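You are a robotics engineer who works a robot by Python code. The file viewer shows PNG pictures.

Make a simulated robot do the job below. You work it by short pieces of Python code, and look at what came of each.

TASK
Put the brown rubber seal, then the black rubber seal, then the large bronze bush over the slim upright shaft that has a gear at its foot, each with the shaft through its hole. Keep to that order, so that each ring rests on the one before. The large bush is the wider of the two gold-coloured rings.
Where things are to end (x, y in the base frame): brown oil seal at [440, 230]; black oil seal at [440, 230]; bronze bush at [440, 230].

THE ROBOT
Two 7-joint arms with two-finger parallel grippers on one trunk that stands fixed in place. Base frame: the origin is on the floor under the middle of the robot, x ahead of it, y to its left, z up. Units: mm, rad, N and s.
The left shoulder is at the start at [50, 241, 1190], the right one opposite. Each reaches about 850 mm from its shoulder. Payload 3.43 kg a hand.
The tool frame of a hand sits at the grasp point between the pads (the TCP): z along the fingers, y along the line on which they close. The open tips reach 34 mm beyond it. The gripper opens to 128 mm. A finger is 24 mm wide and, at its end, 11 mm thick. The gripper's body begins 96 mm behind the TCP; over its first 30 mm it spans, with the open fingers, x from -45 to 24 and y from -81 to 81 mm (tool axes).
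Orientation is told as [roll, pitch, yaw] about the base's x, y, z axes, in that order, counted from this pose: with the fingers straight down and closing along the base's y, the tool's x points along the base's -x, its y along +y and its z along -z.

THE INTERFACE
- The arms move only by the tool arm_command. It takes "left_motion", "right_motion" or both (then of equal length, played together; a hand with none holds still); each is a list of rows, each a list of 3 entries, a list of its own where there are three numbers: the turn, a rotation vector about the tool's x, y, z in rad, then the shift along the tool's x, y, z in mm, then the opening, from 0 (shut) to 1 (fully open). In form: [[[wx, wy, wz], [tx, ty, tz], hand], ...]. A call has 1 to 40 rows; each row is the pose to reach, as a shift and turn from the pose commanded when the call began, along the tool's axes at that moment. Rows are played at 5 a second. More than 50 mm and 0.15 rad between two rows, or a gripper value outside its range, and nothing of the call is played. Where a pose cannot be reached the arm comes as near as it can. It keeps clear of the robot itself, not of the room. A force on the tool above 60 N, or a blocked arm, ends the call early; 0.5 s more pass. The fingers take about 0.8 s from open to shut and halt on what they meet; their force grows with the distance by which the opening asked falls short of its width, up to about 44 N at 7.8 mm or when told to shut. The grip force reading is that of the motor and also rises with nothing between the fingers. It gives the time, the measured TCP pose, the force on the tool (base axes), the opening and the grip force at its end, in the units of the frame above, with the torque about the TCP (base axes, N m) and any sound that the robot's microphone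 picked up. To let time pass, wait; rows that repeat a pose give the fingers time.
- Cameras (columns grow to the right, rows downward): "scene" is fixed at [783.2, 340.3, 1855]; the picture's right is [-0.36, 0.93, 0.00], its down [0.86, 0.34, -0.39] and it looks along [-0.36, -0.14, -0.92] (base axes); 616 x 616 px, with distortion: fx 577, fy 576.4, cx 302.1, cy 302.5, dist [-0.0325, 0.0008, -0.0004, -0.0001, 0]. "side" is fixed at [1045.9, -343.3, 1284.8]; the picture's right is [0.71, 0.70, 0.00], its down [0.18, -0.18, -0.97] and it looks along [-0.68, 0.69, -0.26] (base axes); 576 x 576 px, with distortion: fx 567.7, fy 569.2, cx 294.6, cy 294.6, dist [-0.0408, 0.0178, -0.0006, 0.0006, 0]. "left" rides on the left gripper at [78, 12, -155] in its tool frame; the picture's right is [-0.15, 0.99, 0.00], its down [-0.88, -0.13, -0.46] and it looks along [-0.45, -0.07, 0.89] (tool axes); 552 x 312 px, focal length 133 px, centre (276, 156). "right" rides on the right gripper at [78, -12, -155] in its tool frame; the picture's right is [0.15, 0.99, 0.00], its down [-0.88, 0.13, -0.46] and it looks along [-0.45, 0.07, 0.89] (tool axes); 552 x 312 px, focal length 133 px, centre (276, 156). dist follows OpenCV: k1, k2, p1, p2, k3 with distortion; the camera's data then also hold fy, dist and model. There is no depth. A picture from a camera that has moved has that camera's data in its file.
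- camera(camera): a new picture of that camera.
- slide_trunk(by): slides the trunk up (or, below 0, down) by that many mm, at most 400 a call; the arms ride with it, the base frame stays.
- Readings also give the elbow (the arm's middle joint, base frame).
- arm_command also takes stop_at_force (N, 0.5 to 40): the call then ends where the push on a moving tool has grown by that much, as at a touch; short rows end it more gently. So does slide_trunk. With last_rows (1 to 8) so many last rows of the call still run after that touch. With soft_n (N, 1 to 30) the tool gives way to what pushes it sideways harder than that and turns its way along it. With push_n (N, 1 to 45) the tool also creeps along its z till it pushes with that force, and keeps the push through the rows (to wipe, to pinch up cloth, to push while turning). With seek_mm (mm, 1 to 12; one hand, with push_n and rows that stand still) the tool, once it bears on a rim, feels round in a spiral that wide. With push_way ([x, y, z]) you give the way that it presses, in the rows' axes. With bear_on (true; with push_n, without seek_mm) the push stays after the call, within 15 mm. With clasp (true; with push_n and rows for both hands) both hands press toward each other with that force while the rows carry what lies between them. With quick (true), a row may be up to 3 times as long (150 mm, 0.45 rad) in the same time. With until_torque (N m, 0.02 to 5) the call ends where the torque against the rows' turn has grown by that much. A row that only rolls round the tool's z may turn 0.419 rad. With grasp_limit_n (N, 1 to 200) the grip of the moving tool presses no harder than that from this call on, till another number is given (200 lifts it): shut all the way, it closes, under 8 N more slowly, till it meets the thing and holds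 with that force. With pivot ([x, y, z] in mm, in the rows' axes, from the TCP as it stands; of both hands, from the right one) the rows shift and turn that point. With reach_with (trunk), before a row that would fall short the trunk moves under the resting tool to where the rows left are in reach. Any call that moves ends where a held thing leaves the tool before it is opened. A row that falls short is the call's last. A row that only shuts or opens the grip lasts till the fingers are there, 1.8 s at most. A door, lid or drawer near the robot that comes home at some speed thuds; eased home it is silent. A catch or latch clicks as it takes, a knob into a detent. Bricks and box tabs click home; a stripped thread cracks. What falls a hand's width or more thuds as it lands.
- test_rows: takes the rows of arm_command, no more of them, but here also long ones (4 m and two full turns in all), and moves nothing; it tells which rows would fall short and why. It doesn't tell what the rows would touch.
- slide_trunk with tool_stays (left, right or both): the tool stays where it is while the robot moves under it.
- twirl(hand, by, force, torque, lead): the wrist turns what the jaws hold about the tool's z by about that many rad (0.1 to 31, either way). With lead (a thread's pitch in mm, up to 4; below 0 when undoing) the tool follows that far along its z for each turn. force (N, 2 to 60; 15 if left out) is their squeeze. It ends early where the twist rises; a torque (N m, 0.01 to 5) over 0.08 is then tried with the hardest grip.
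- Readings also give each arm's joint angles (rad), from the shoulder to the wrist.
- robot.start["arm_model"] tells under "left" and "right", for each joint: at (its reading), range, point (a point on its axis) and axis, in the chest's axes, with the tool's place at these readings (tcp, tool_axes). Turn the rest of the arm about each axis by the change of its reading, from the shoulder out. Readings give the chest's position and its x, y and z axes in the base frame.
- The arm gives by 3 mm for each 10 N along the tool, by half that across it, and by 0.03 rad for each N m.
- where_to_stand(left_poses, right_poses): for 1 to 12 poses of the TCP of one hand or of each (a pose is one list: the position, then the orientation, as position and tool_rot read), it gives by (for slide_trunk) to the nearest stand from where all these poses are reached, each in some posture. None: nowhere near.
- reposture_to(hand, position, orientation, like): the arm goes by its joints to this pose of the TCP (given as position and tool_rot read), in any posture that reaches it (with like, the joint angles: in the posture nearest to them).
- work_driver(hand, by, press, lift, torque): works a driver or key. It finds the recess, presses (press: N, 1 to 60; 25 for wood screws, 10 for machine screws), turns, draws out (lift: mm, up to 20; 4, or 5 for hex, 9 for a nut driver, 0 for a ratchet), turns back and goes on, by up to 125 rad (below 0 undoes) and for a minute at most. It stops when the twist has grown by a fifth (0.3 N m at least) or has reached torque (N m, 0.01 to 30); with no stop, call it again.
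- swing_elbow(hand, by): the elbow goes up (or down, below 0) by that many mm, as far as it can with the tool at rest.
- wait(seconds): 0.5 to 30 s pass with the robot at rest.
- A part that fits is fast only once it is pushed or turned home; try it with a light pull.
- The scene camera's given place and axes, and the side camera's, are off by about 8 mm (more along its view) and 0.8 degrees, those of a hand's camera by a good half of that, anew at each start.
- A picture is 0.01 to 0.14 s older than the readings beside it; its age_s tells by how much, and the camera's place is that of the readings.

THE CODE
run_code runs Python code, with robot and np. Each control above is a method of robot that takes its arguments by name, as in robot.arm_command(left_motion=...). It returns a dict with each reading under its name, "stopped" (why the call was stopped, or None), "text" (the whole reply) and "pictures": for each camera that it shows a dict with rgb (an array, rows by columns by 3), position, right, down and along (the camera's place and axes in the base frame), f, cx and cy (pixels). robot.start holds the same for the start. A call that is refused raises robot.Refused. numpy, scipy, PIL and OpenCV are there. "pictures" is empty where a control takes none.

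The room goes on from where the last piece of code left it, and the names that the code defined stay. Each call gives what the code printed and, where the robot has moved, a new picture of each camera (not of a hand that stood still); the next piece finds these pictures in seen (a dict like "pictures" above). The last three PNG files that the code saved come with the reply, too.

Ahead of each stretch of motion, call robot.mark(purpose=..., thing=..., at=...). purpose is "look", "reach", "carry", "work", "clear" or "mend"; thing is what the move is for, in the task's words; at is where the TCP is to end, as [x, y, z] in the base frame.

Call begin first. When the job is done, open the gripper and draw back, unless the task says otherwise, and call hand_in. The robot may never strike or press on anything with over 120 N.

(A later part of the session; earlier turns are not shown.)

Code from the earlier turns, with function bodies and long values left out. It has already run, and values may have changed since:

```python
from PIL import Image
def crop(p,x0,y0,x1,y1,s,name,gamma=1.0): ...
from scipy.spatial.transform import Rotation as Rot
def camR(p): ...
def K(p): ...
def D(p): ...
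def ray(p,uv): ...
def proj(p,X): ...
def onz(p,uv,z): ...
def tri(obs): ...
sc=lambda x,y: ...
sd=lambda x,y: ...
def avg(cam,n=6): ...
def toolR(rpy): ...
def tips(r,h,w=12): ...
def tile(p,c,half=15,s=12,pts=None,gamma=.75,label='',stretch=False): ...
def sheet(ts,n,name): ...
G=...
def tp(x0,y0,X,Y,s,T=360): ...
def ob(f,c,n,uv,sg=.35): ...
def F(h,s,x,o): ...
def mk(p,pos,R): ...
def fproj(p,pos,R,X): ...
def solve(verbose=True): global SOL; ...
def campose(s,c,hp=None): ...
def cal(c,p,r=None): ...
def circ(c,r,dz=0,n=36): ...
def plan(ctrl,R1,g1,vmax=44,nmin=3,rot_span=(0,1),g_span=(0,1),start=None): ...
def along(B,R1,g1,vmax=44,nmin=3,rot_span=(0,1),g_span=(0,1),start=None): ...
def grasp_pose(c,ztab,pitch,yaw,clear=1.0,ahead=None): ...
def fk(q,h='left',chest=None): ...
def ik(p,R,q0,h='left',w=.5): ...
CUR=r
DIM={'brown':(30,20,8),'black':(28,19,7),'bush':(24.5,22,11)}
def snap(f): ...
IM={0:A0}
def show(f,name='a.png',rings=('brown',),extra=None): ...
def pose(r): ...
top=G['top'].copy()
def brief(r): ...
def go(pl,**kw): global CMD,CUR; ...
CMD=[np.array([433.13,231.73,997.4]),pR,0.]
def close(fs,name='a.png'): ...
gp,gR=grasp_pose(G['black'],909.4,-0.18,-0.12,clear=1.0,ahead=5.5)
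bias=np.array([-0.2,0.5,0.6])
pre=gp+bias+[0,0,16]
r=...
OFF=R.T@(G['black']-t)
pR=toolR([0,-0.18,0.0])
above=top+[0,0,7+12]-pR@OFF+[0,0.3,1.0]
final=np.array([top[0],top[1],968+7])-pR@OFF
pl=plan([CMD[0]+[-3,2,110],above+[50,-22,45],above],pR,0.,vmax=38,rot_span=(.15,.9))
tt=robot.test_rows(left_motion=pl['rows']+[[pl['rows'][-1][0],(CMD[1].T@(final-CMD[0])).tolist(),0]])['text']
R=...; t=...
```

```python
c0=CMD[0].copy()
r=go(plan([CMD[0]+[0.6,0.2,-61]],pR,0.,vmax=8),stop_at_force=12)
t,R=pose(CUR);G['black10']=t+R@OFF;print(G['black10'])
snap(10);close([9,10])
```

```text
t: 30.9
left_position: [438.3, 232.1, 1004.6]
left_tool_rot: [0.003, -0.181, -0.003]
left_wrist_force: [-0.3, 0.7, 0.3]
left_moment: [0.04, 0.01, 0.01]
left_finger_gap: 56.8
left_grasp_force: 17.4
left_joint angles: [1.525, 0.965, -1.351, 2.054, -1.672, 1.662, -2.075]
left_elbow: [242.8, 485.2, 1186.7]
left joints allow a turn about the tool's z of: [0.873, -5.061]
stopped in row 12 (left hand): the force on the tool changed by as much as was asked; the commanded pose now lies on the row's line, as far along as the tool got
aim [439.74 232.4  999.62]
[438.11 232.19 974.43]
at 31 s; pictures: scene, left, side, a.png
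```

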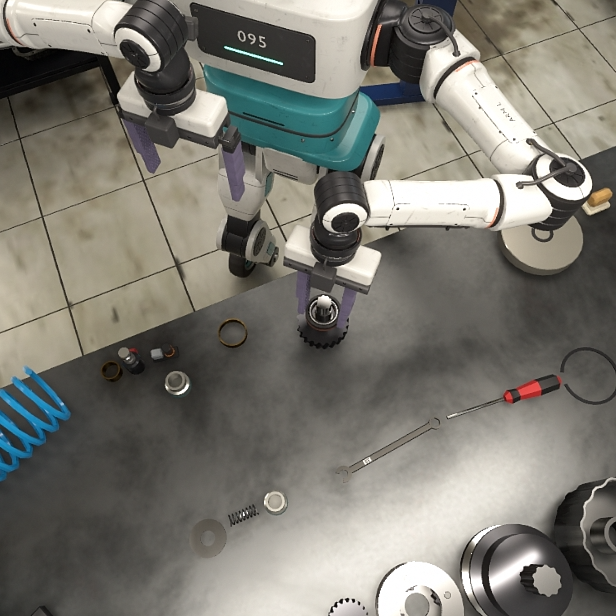

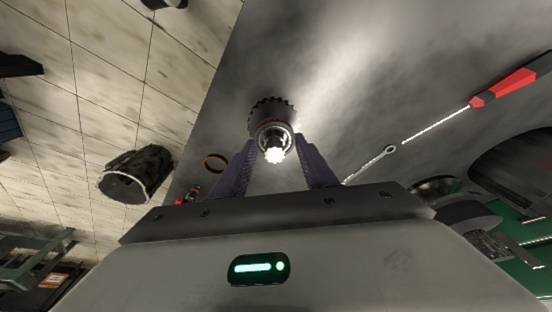

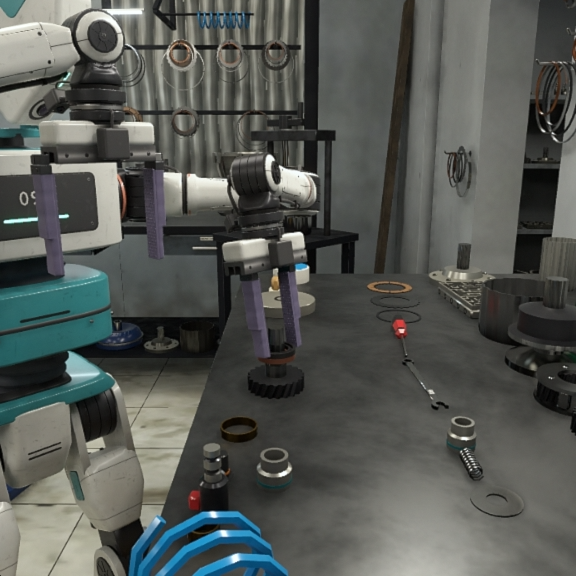

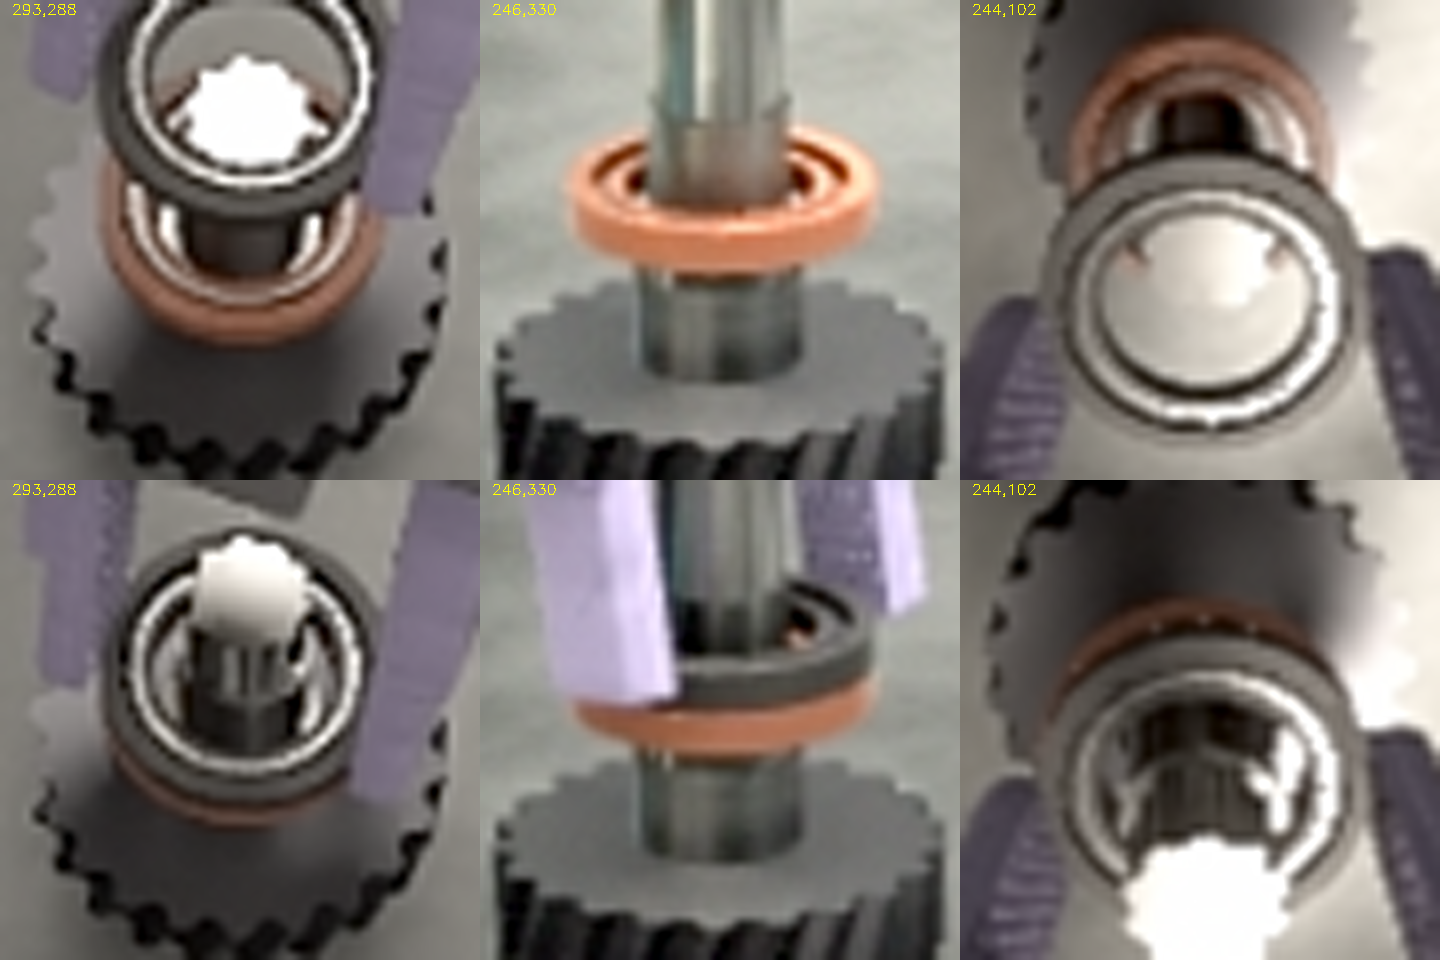

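```python
CMD=[np.array([439.7,232.4,1005.4]),pR,0.]
gR=toolR([0,0,-0.2]);gp=np.array([G['bush'][0],G['bush'][1],909.6+2+34]);pre=gp+[0.5,0,1.3]+[0,0,18]
st=[CMD[0],CMD[1],74/128]
pl=plan([CMD[0]+[8,0,75],CMD[0]+[65,-10,70],pre+[5,5,120],pre],gR,74/128,vmax=36,rot_span=(.1,.7),start=st);print(pl['way'])
def box(x,y,z,n=7): return np.array(np.meshgrid(np.linspace(*x,n),np.linspace(*y,n),np.linspace(*z,n))).reshape(3,-1).T
def handpts(g): return np.vstack([box((-12,12),(g/2,g/2+16),(-96,34)),box((-12,12),(-g/2-16,-g/2),(-96,34)),box((-32,32),(-88,88),(-160,-96),11),box((-47,0),(-20,20),(-150,-100)),box((-50,50),(-50,50),(-285,-160)),box((50,105),(-35,35),(-200,-140))])
from scipy.spatial import cKDTree
RH=cKDTree(handpts(128)@toolR(CUR['right_tool_rot']).T+CUR['right_position'])
def clear(pl,st,g):
    out=[]
    for w,tt_,_ in pl['rows']:
        R=st[1]@Rot.from_rotvec(w).as_matrix();X=handpts(g)@R.T+st[0]+st[1]@np.array(tt_)
        ds=np.hypot(np.maximum(np.linalg.norm(X[:,:2]-top[:2],axis=1)-14,0),np.maximum(X[:,2]-top[2],0)).min()
        out.append((round(RH.query(X)[0].min()),round(ds)))
    return np.array(out)
cl=clear(pl,st,74);print(cl.T)
tt=robot.test_rows(left_motion=pl['rows']+[[pl['rows'][-1][0],(CMD[1].T@(gp-CMD[0])).tolist(),74/128]])['text'];print(tt)
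if 'would fall short' not in tt and cl.min()>15:
    robot.mark(purpose='clear',thing='black rubber seal',at=CUR['left_position'])
    go(dict(rows=[[[0,0,0],[0,0,0],74/128]],end=st))
    robot.mark(purpose='reach',thing='large bronze bush',at=gp.round(1).tolist())
    go(pl);snap(11);show(11,rings=('bush',),extra='top');close([11],'b.png')
```

```text
[[ 440.49  232.37 1011.44]
 [ 444.33  231.73 1027.67]
 [ 455.41  227.02 1049.33]
 [ 474.71  209.89 1065.25]
 [ 492.57  180.93 1067.08]
 [ 504.27  149.17 1056.71]
 [ 510.21  122.17 1036.55]
 [ 512.08  104.98 1011.16]
 [ 512.01   97.19  987.5 ]
 [ 511.5    94.81  970.98]
 [ 511.26   94.43  964.9 ]]
[[65 64 61 55 52 42 31 22 19 18 18]
 [23 23 20 28 42 57 75 88 94 82 78]]
every row is in reach
t: 31.4
left_position: [438.4, 232.1, 1004.6]
left_tool_rot: [0.003, -0.181, -0.003]
left_wrist_force: [-0.2, -0.5, -1.3]
left_mean force: [0.13, -0.01, 0.33]
left_moment: [-0.01, 0.01, 0.02]
left_finger_gap: 73.3
left_grasp_force: 0.0
left_joint angles: [1.525, 0.965, -1.351, 2.054, -1.672, 1.662, -2.075]
left_elbow: [242.8, 485.2, 1186.7]
left joints allow a turn about the tool's z of: [0.873, -5.061]
aim [ 439.7  232.4 1005.4]
t: 34.1
left_position: [511.9, 95.0, 964.2]
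left_tool_rot: [0.001, 0.0, -0.197]
left_wrist_force: [-0.1, 0.5, -0.3]
left_moment: [0.02, 0.0, 0.01]
left_finger_gap: 73.3
left_grasp_force: 0.1
left_joint angles: [1.543, 0.398, -1.492, 1.443, -1.607, 1.635, -2.297]
left_elbow: [345.7, 342.6, 1181.2]
left joints allow a turn about the tool's z of: [0.698, -5.236]
aim [511.26  94.43 964.9 ]
at 34 s; pictures: scene, left, side, a.png, b.png
```

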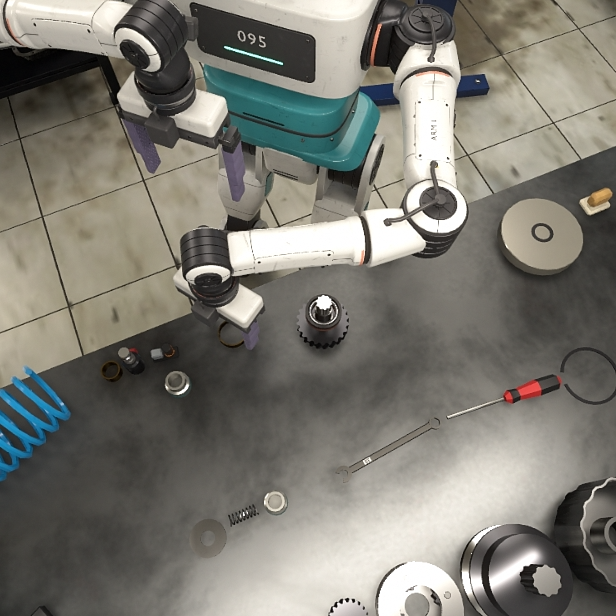

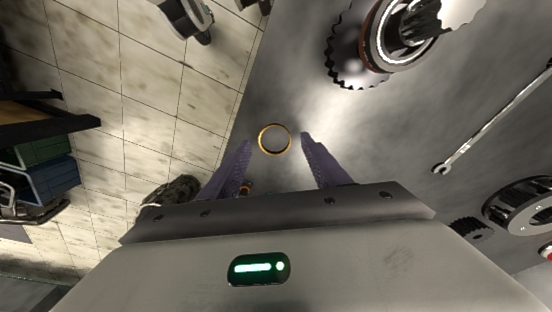

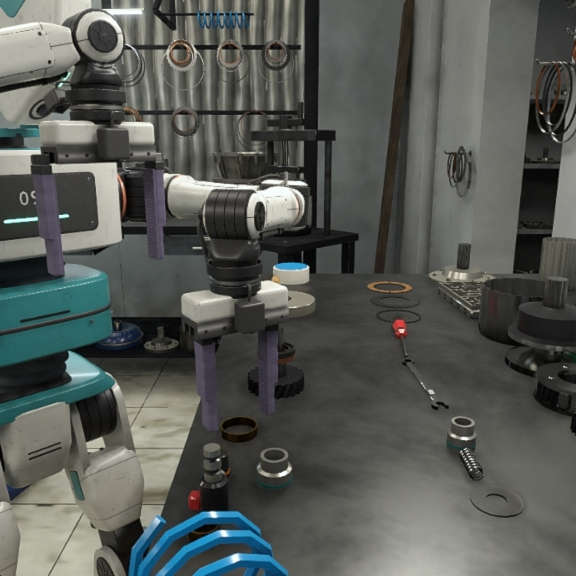

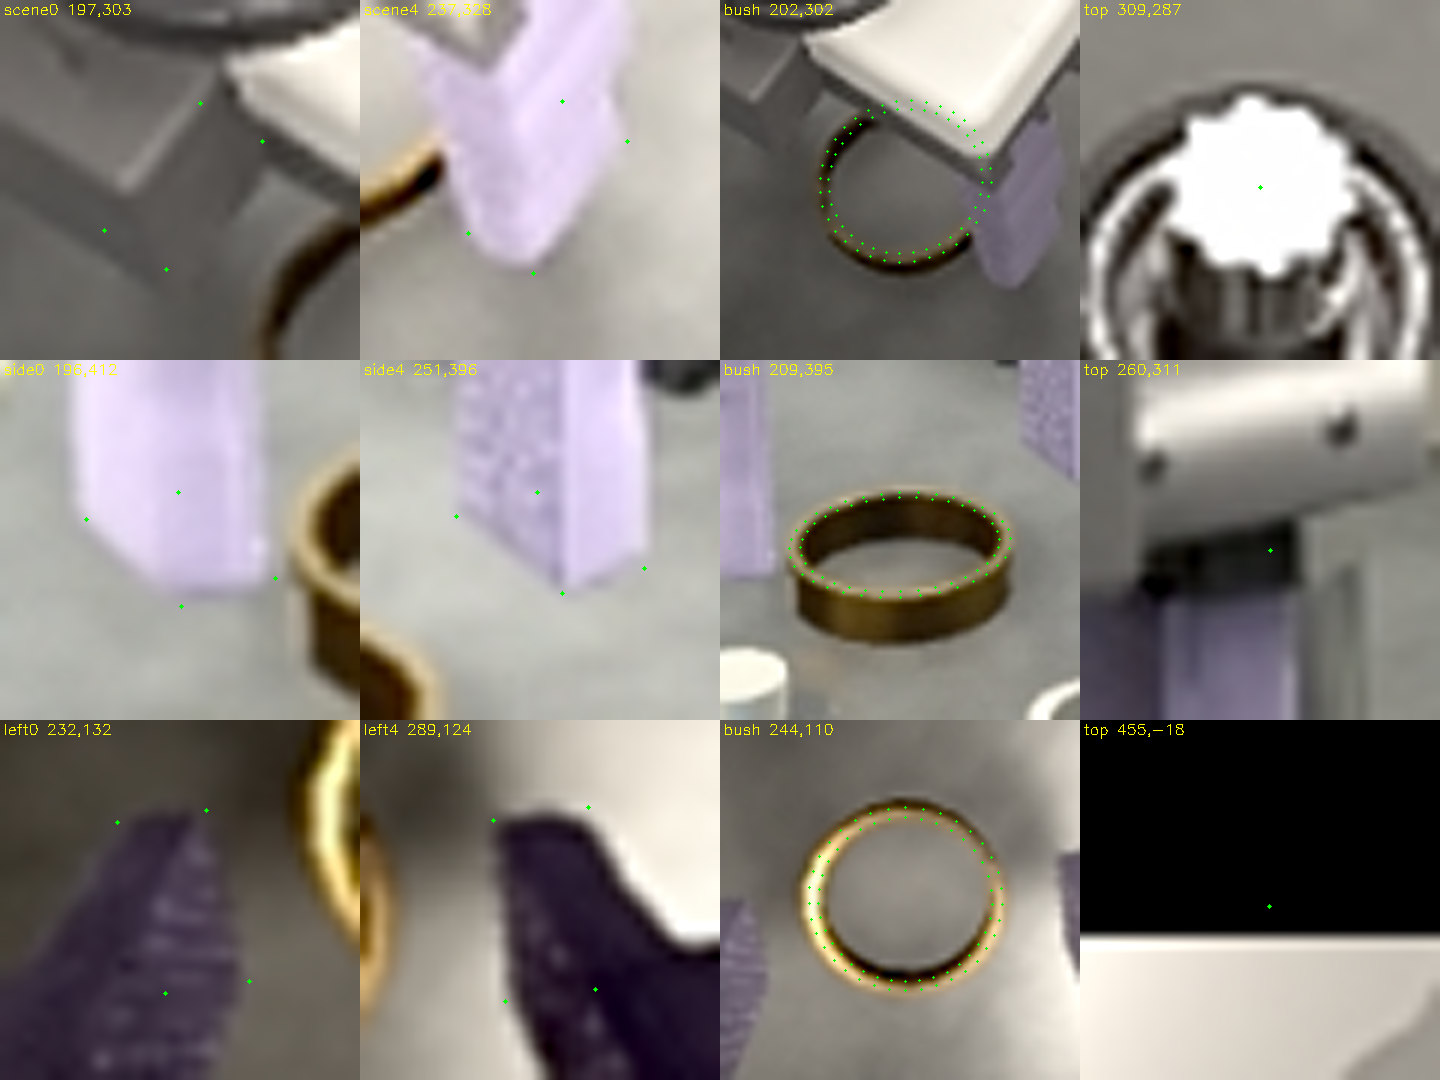

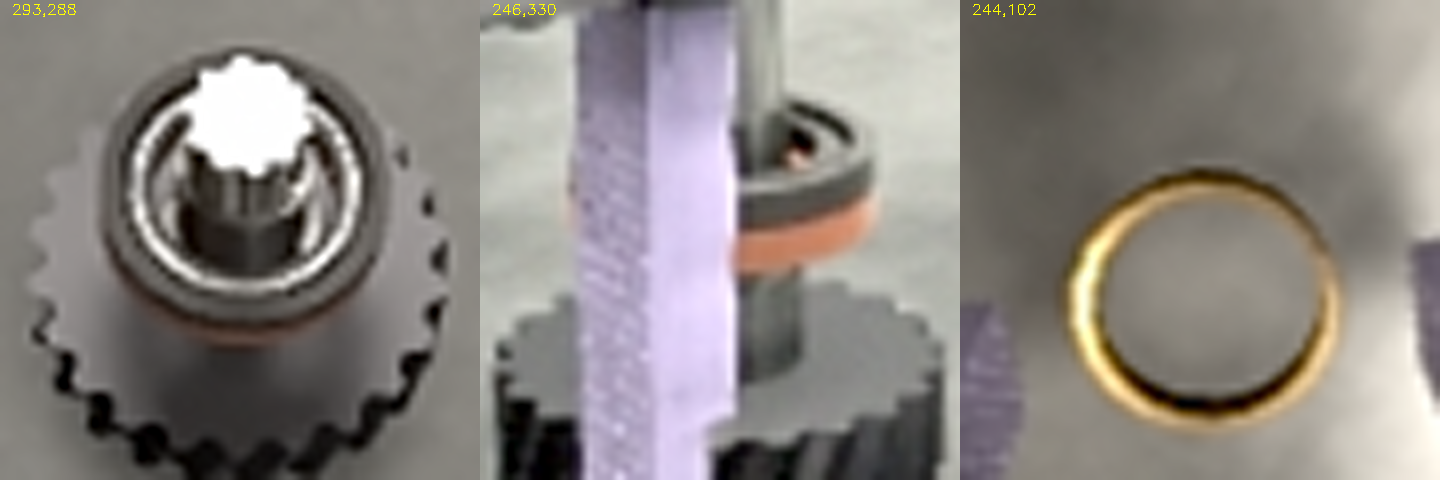

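```python
r=go(plan([CMD[0]+[-0.5,-0.2,-18.2]],gR,74/128,nmin=4),stop_at_force=6)
if not r['stopped']:
    r=go(dict(rows=[[[0,0,0],[0,0,0],0.]],end=[CMD[0],CMD[1],0.]),grasp_limit_n=20)
DIM['bush']=(25.3,22.5,11)
snap(12);show(12,rings=('bush',))
t,R=pose(CUR);OFF=R.T@(G['bush']-t);print(OFF);OFF[1]=0
pR=toolR([0,0,0.0])
above=top+[0,0,11+12]-pR@OFF+[0.3,0.4,1.0]
final=np.array([top[0],top[1],975+11])-pR@OFF
pl=plan([CMD[0]+[3,2,55],CMD[0]+[20,75,120],above+[12,-12,32],above],pR,0.,vmax=32,rot_span=(.4,.95));print(pl['way']);print(clear(pl,CMD,50).T)
print(robot.test_rows(left_motion=pl['rows']+[[pl['rows'][-1][0],(CMD[1].T@(final-CMD[0])).tolist(),0]])['text'])
```

```text
t: 35.3
left_position: [510.2, 92.6, 945.6]
left_tool_rot: [0.001, -0.002, -0.195]
left_wrist_force: [0.3, -0.5, -0.4]
left_moment: [-0.02, -0.01, -0.03]
left_finger_gap: 73.3
left_grasp_force: 0.0
left_joint angles: [1.511, 0.398, -1.508, 1.449, -1.632, 1.604, -2.292]
left_elbow: [341.4, 342.6, 1172.8]
left joints allow a turn about the tool's z of: [0.698, -5.236]
aim [510.76  94.23 946.7 ]
t: 37.4
left_position: [510.3, 92.3, 945.5]
left_tool_rot: [0.001, -0.002, -0.195]
left_wrist_force: [0.0, -0.9, 0.5]
left_mean force: [-0.04, 0.1, 0.18]
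left_moment: [0.02, -0.02, 0.01]
left_finger_gap: 47.0
left_grasp_force: 20.9
left_joint angles: [1.511, 0.396, -1.508, 1.449, -1.632, 1.604, -2.292]
left_elbow: [341.4, 342.6, 1172.8]
left joints allow a turn about the tool's z of: [0.698, -5.236]
aim [510.76  94.23 946.7 ]
[ 0.01  2.16 24.86]
[[ 511.09   94.67  952.03]
 [ 512.17   97.95  966.28]
 [ 513.33  106.91  986.25]
 [ 512.7   122.09 1008.69]
 [ 508.24  142.18 1030.79]
 [ 498.7   164.85 1050.02]
 [ 484.35  187.36 1064.11]
 [ 467.3   207.09 1071.25]
 [ 451.33  221.95 1070.5 ]
 [ 441.56  230.18 1063.63]
 [ 439.23  232.3  1059.32]]
[[17 19 24 34 48 51 57 52 57 66 68]
 [70 78 90 83 67 46 30 27 26 21 18]]
every row is in reach
at 37 s; pictures: scene, left, side, a.png
```

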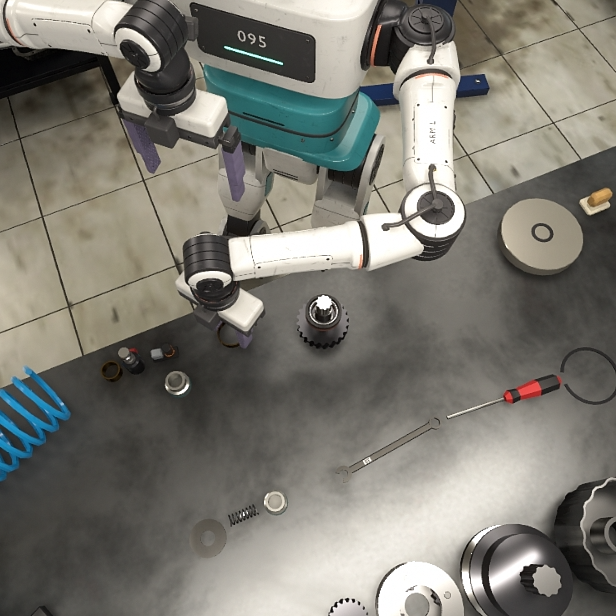

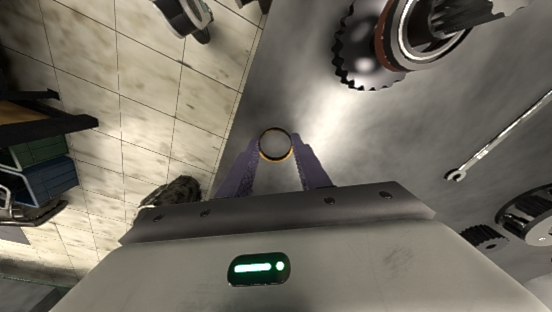

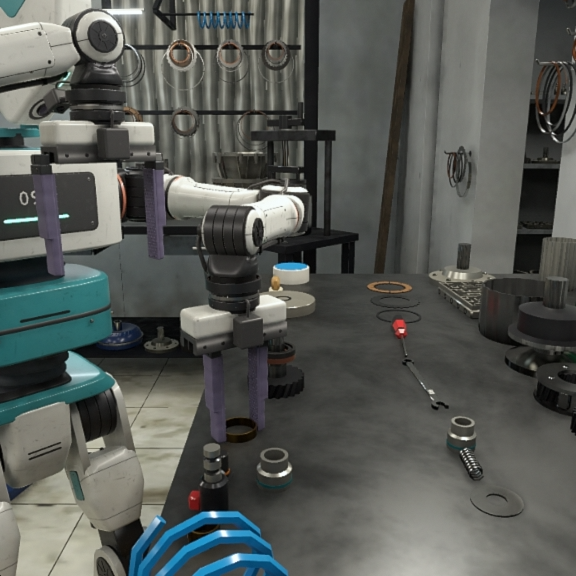

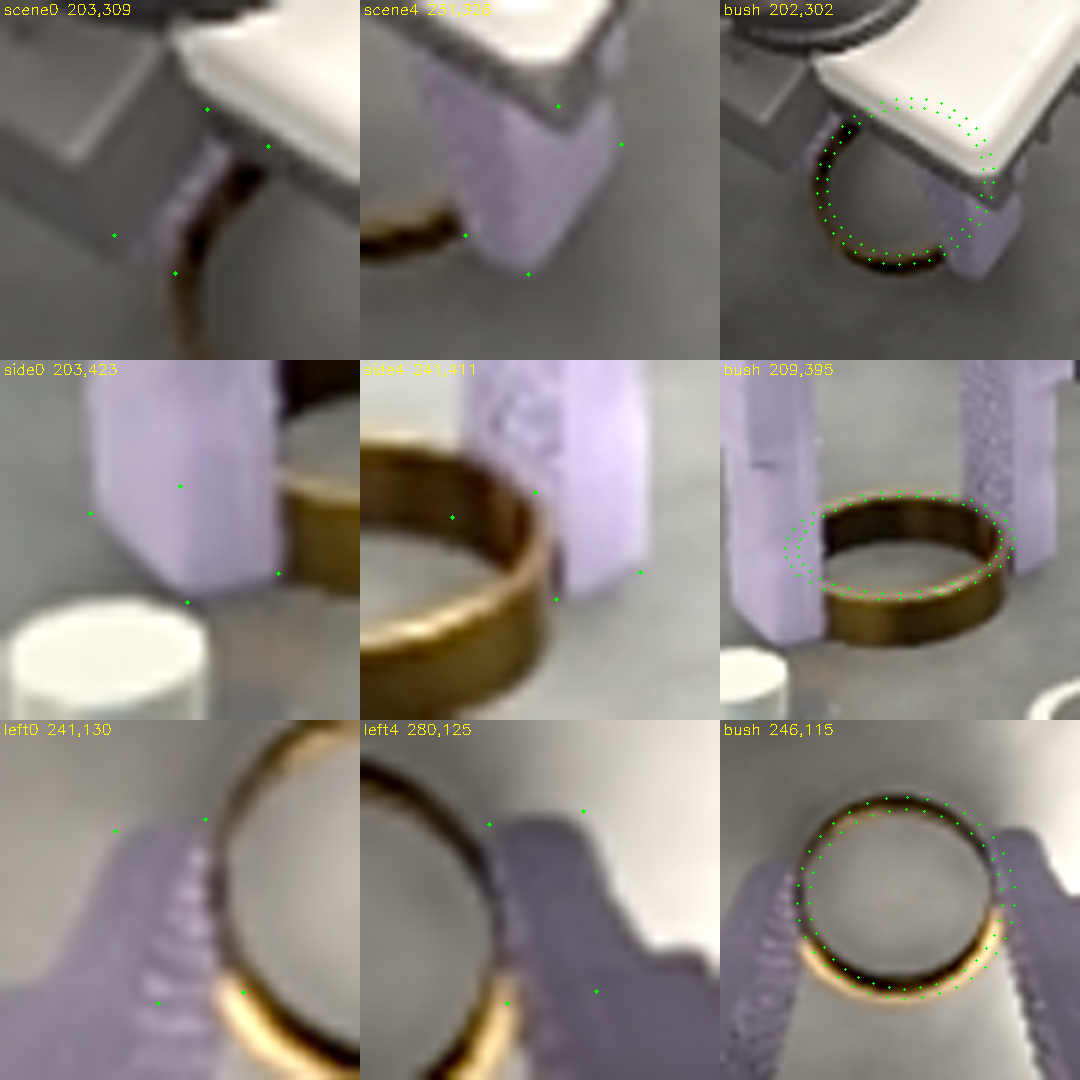

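```python
robot.mark(purpose='carry',thing='large bronze bush',at=final.round(1).tolist())
go(pl)
t,R=pose(CUR);G['bush13']=t+R@OFF;print(G['bush13'])
DIM['bush']=(25,22.5,11)
snap(13);show(13,rings=('bush13',),extra='top')
```

```text
t: 40.0
left_position: [438.9, 231.8, 1058.5]
left_tool_rot: [0.004, -0.001, -0.001]
left_wrist_force: [1.3, 0.1, -1.2]
left_moment: [0.02, -0.01, 0.0]
left_finger_gap: 46.9
left_grasp_force: 21.8
left_joint angles: [1.745, 0.864, -1.452, 1.827, -1.396, 1.787, -2.155]
left_elbow: [262.0, 466.6, 1229.8]
left joints allow a turn about the tool's z of: [0.873, -5.236]
aim [ 439.23  232.3  1059.32]
[ 438.91  231.9  1033.64]
at 40 s; pictures: scene, left, side, a.png
```

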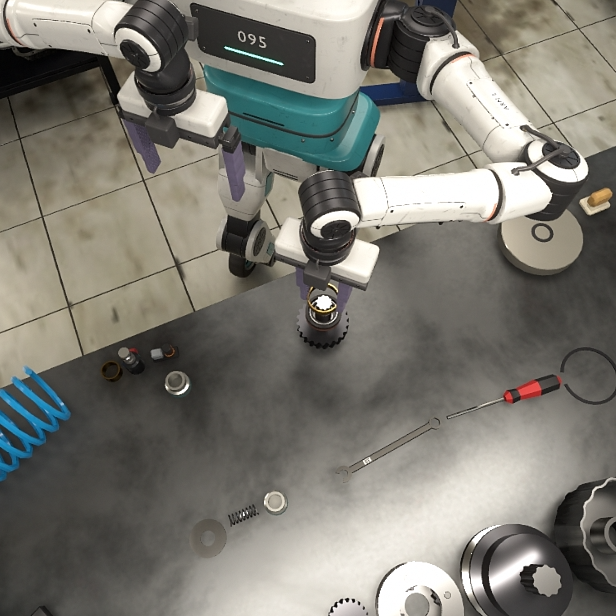

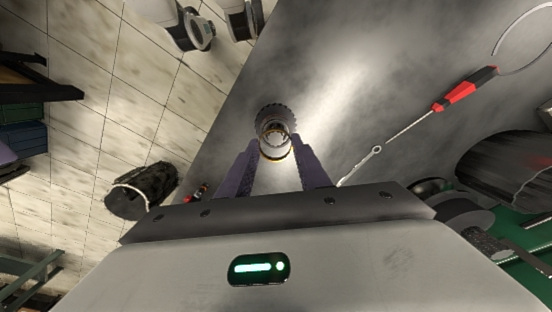

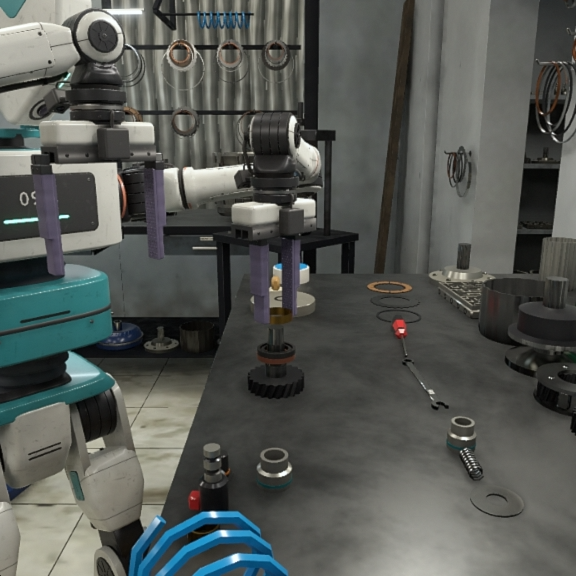

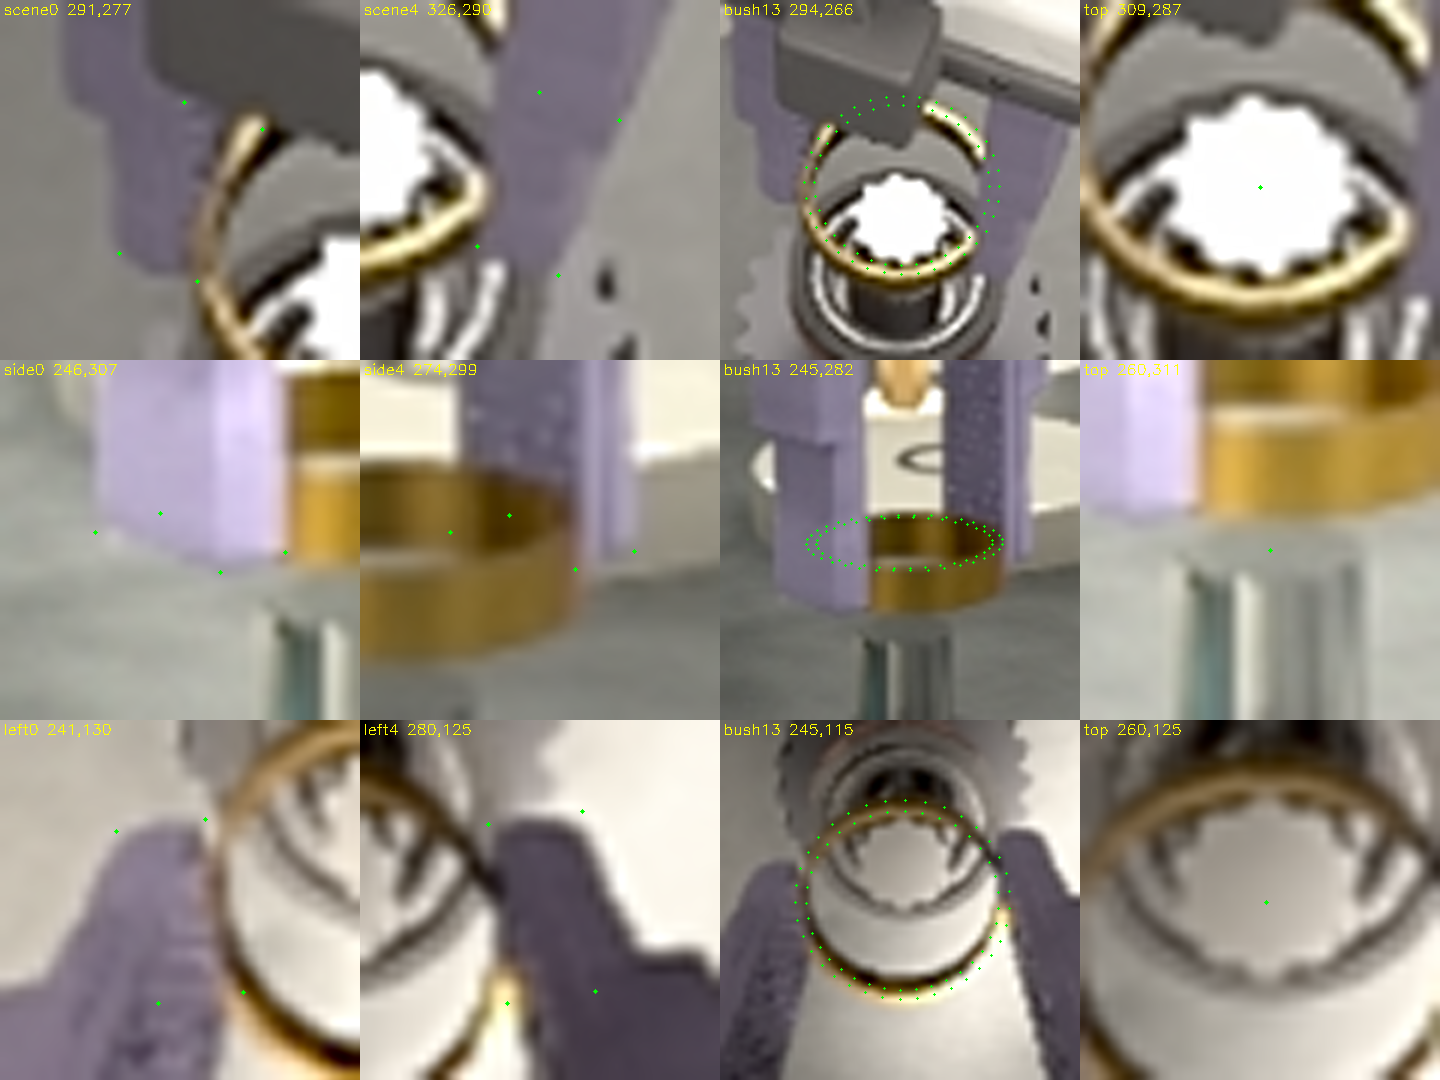

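```python
r=go(plan([CMD[0]+[-0.2,0.6,-51.5]],pR,0.,vmax=8),stop_at_force=5)
t,R=pose(CUR);G['bush14']=t+R@OFF;print(G['bush14'])
snap(14);close([13,14])
```

```text
t: 43.0
left_position: [438.9, 231.2, 1011.7]
left_tool_rot: [0.005, -0.001, -0.003]
left_wrist_force: [-0.4, 1.2, 0.4]
left_moment: [0.01, -0.02, 0.0]
left_finger_gap: 46.9
left_grasp_force: 21.3
left_joint angles: [1.656, 0.89, -1.485, 1.874, -1.477, 1.703, -2.152]
left_elbow: [261.3, 468.5, 1208.7]
left joints allow a turn about the tool's z of: [0.698, -5.061]
stopped in row 10 (left hand): the force on the tool changed by as much as was asked; the commanded pose now lies on the row's line, as far along as the tool got
aim [ 439.03  232.9  1007.82]
[438.91 231.32 986.84]
at 43 s; pictures: scene, left, side, a.png
```

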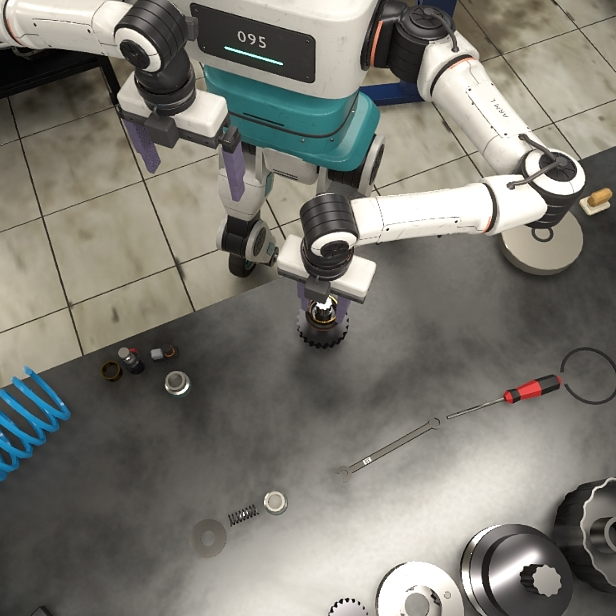

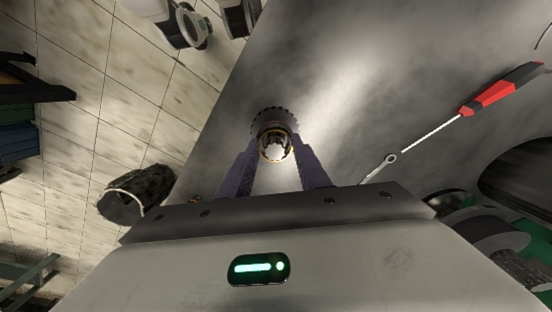

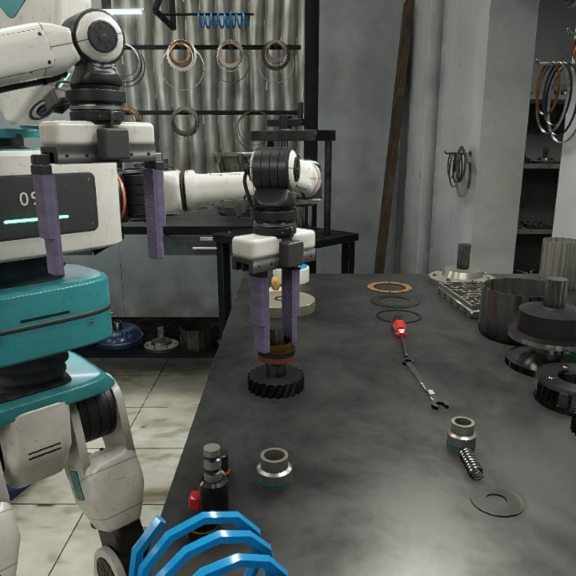

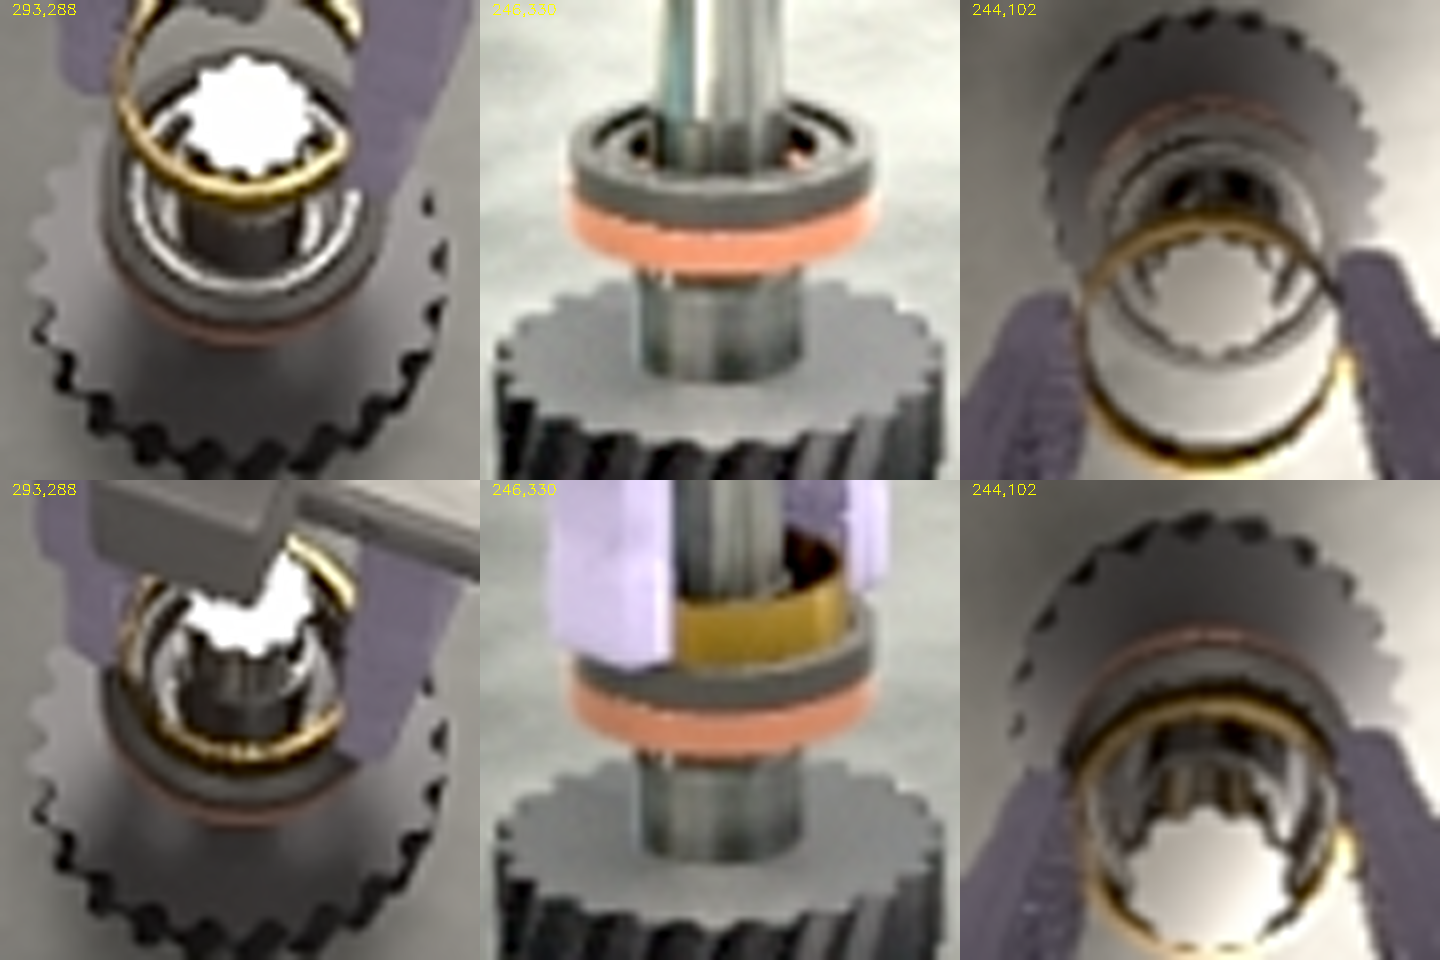

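```python
CMD=[np.array([439.05,232.8,1012.4]),pR,0.]
end=np.array([425,300,1170.]);st=[CMD[0],pR,76/128]
pl=plan([CMD[0]+[0,0,70],CMD[0]+[0,0,125],end],pR,1.0,vmax=36,g_span=(0,.5),start=st)
print(clear(pl,st,76).T,clear(pl,st,128).T[0]);tt=robot.test_rows(left_motion=pl['rows'])['text'];print(tt)
if 'would fall short' not in tt:
    robot.mark(purpose='clear',thing='large bronze bush',at=end.tolist())
    pl['rows']=[[[0,0,0],[0,0,0],76/128]]+pl['rows']
    go(pl);snap(15)
    sheet([tile(IM[15]['scene'],(323,316),36,9,stretch=True),tile(IM[15]['side'],(276,360),36,9,stretch=True)],2,'a.png')
    A,B=IM[0]['scene']['rgb'],IM[15]['scene']['rgb'];A2_,B2=IM[0]['side']['rgb'],IM[15]['side']['rgb']
    Image.fromarray(np.hstack([np.clip(128+2*(B-A),0,255)[40:],np.clip(128+2*(B2-A2_),0,255)]).astype(np.uint8)).save('b.png')
```

```text
[[ 69  69  66  65  79 100 117 124]
 [ 23  23  34  61  90 111 122 126]] [ 69  69  66  65  79 100 117 124]
every row is in reach
t: 45.6
left_position: [424.1, 298.3, 1171.3]
left_tool_rot: [-0.003, -0.002, -0.002]
left_wrist_force: [-0.2, 0.4, 0.1]
left_moment: [0.04, 0.0, 0.0]
left_finger_gap: 128.1
left_grasp_force: 0.2
left_joint angles: [2.203, 0.953, -1.707, 1.681, -1.157, 1.899, -2.37]
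left_elbow: [210.3, 482.7, 1301.4]
left joints allow a turn about the tool's z of: [0.524, -5.585]
aim [ 425.  300. 1170.]
at 46 s; pictures: scene, left, side, a.png, b.png
```

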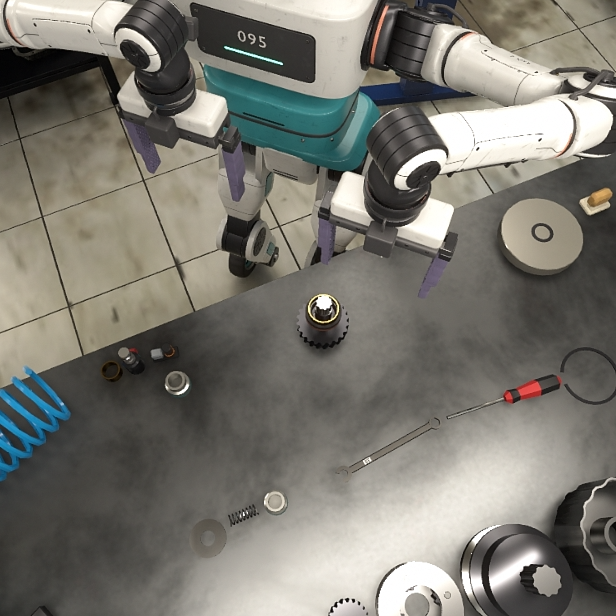

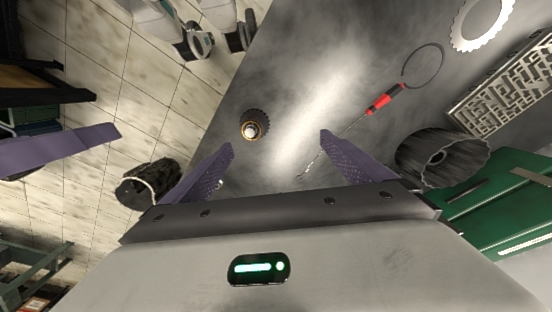

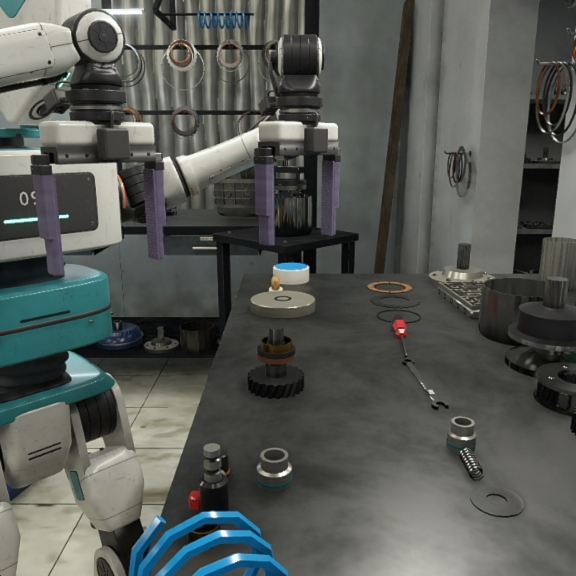

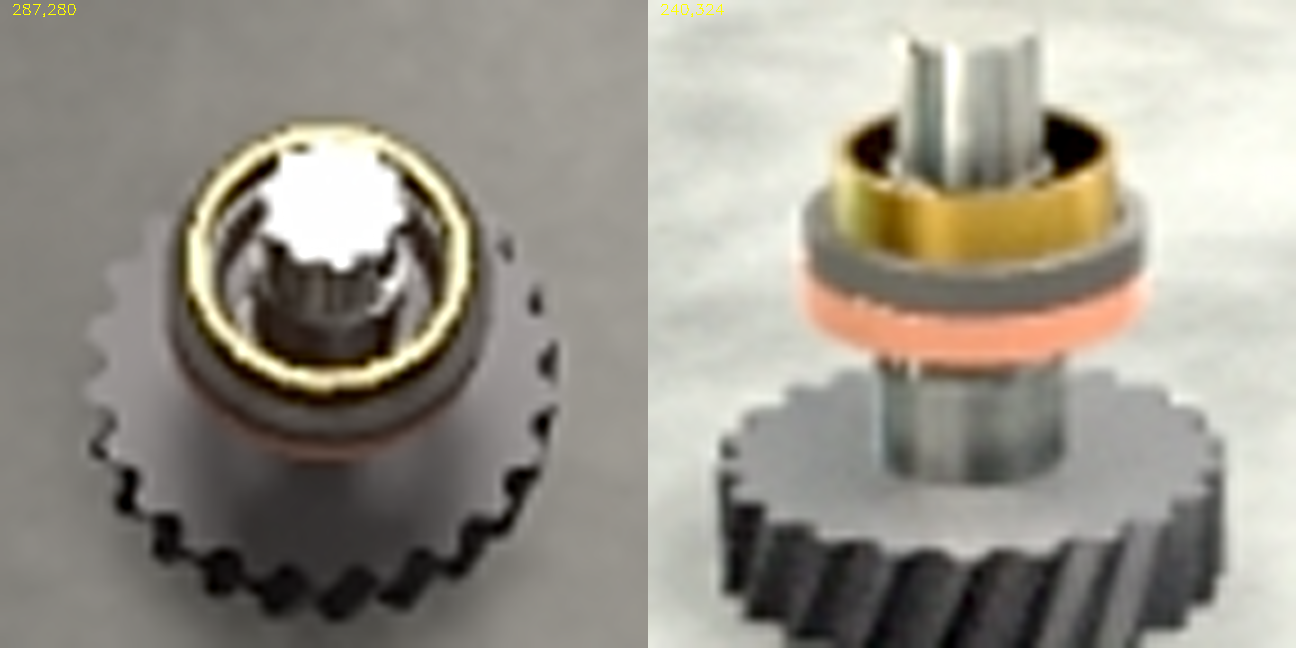

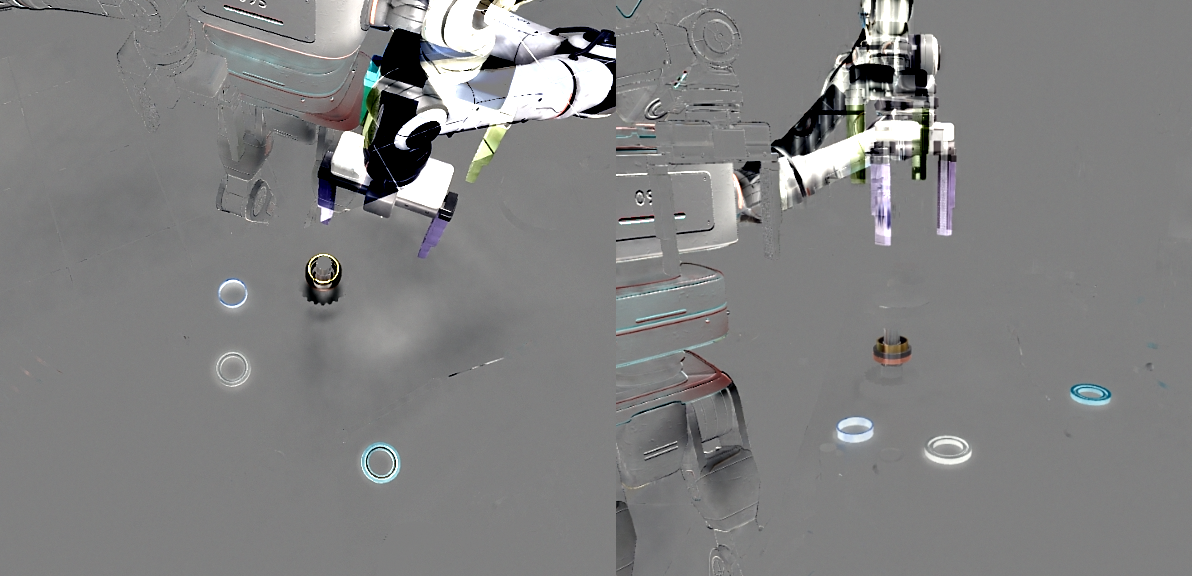

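Request:
hand_in()

```text
Handed in.
```

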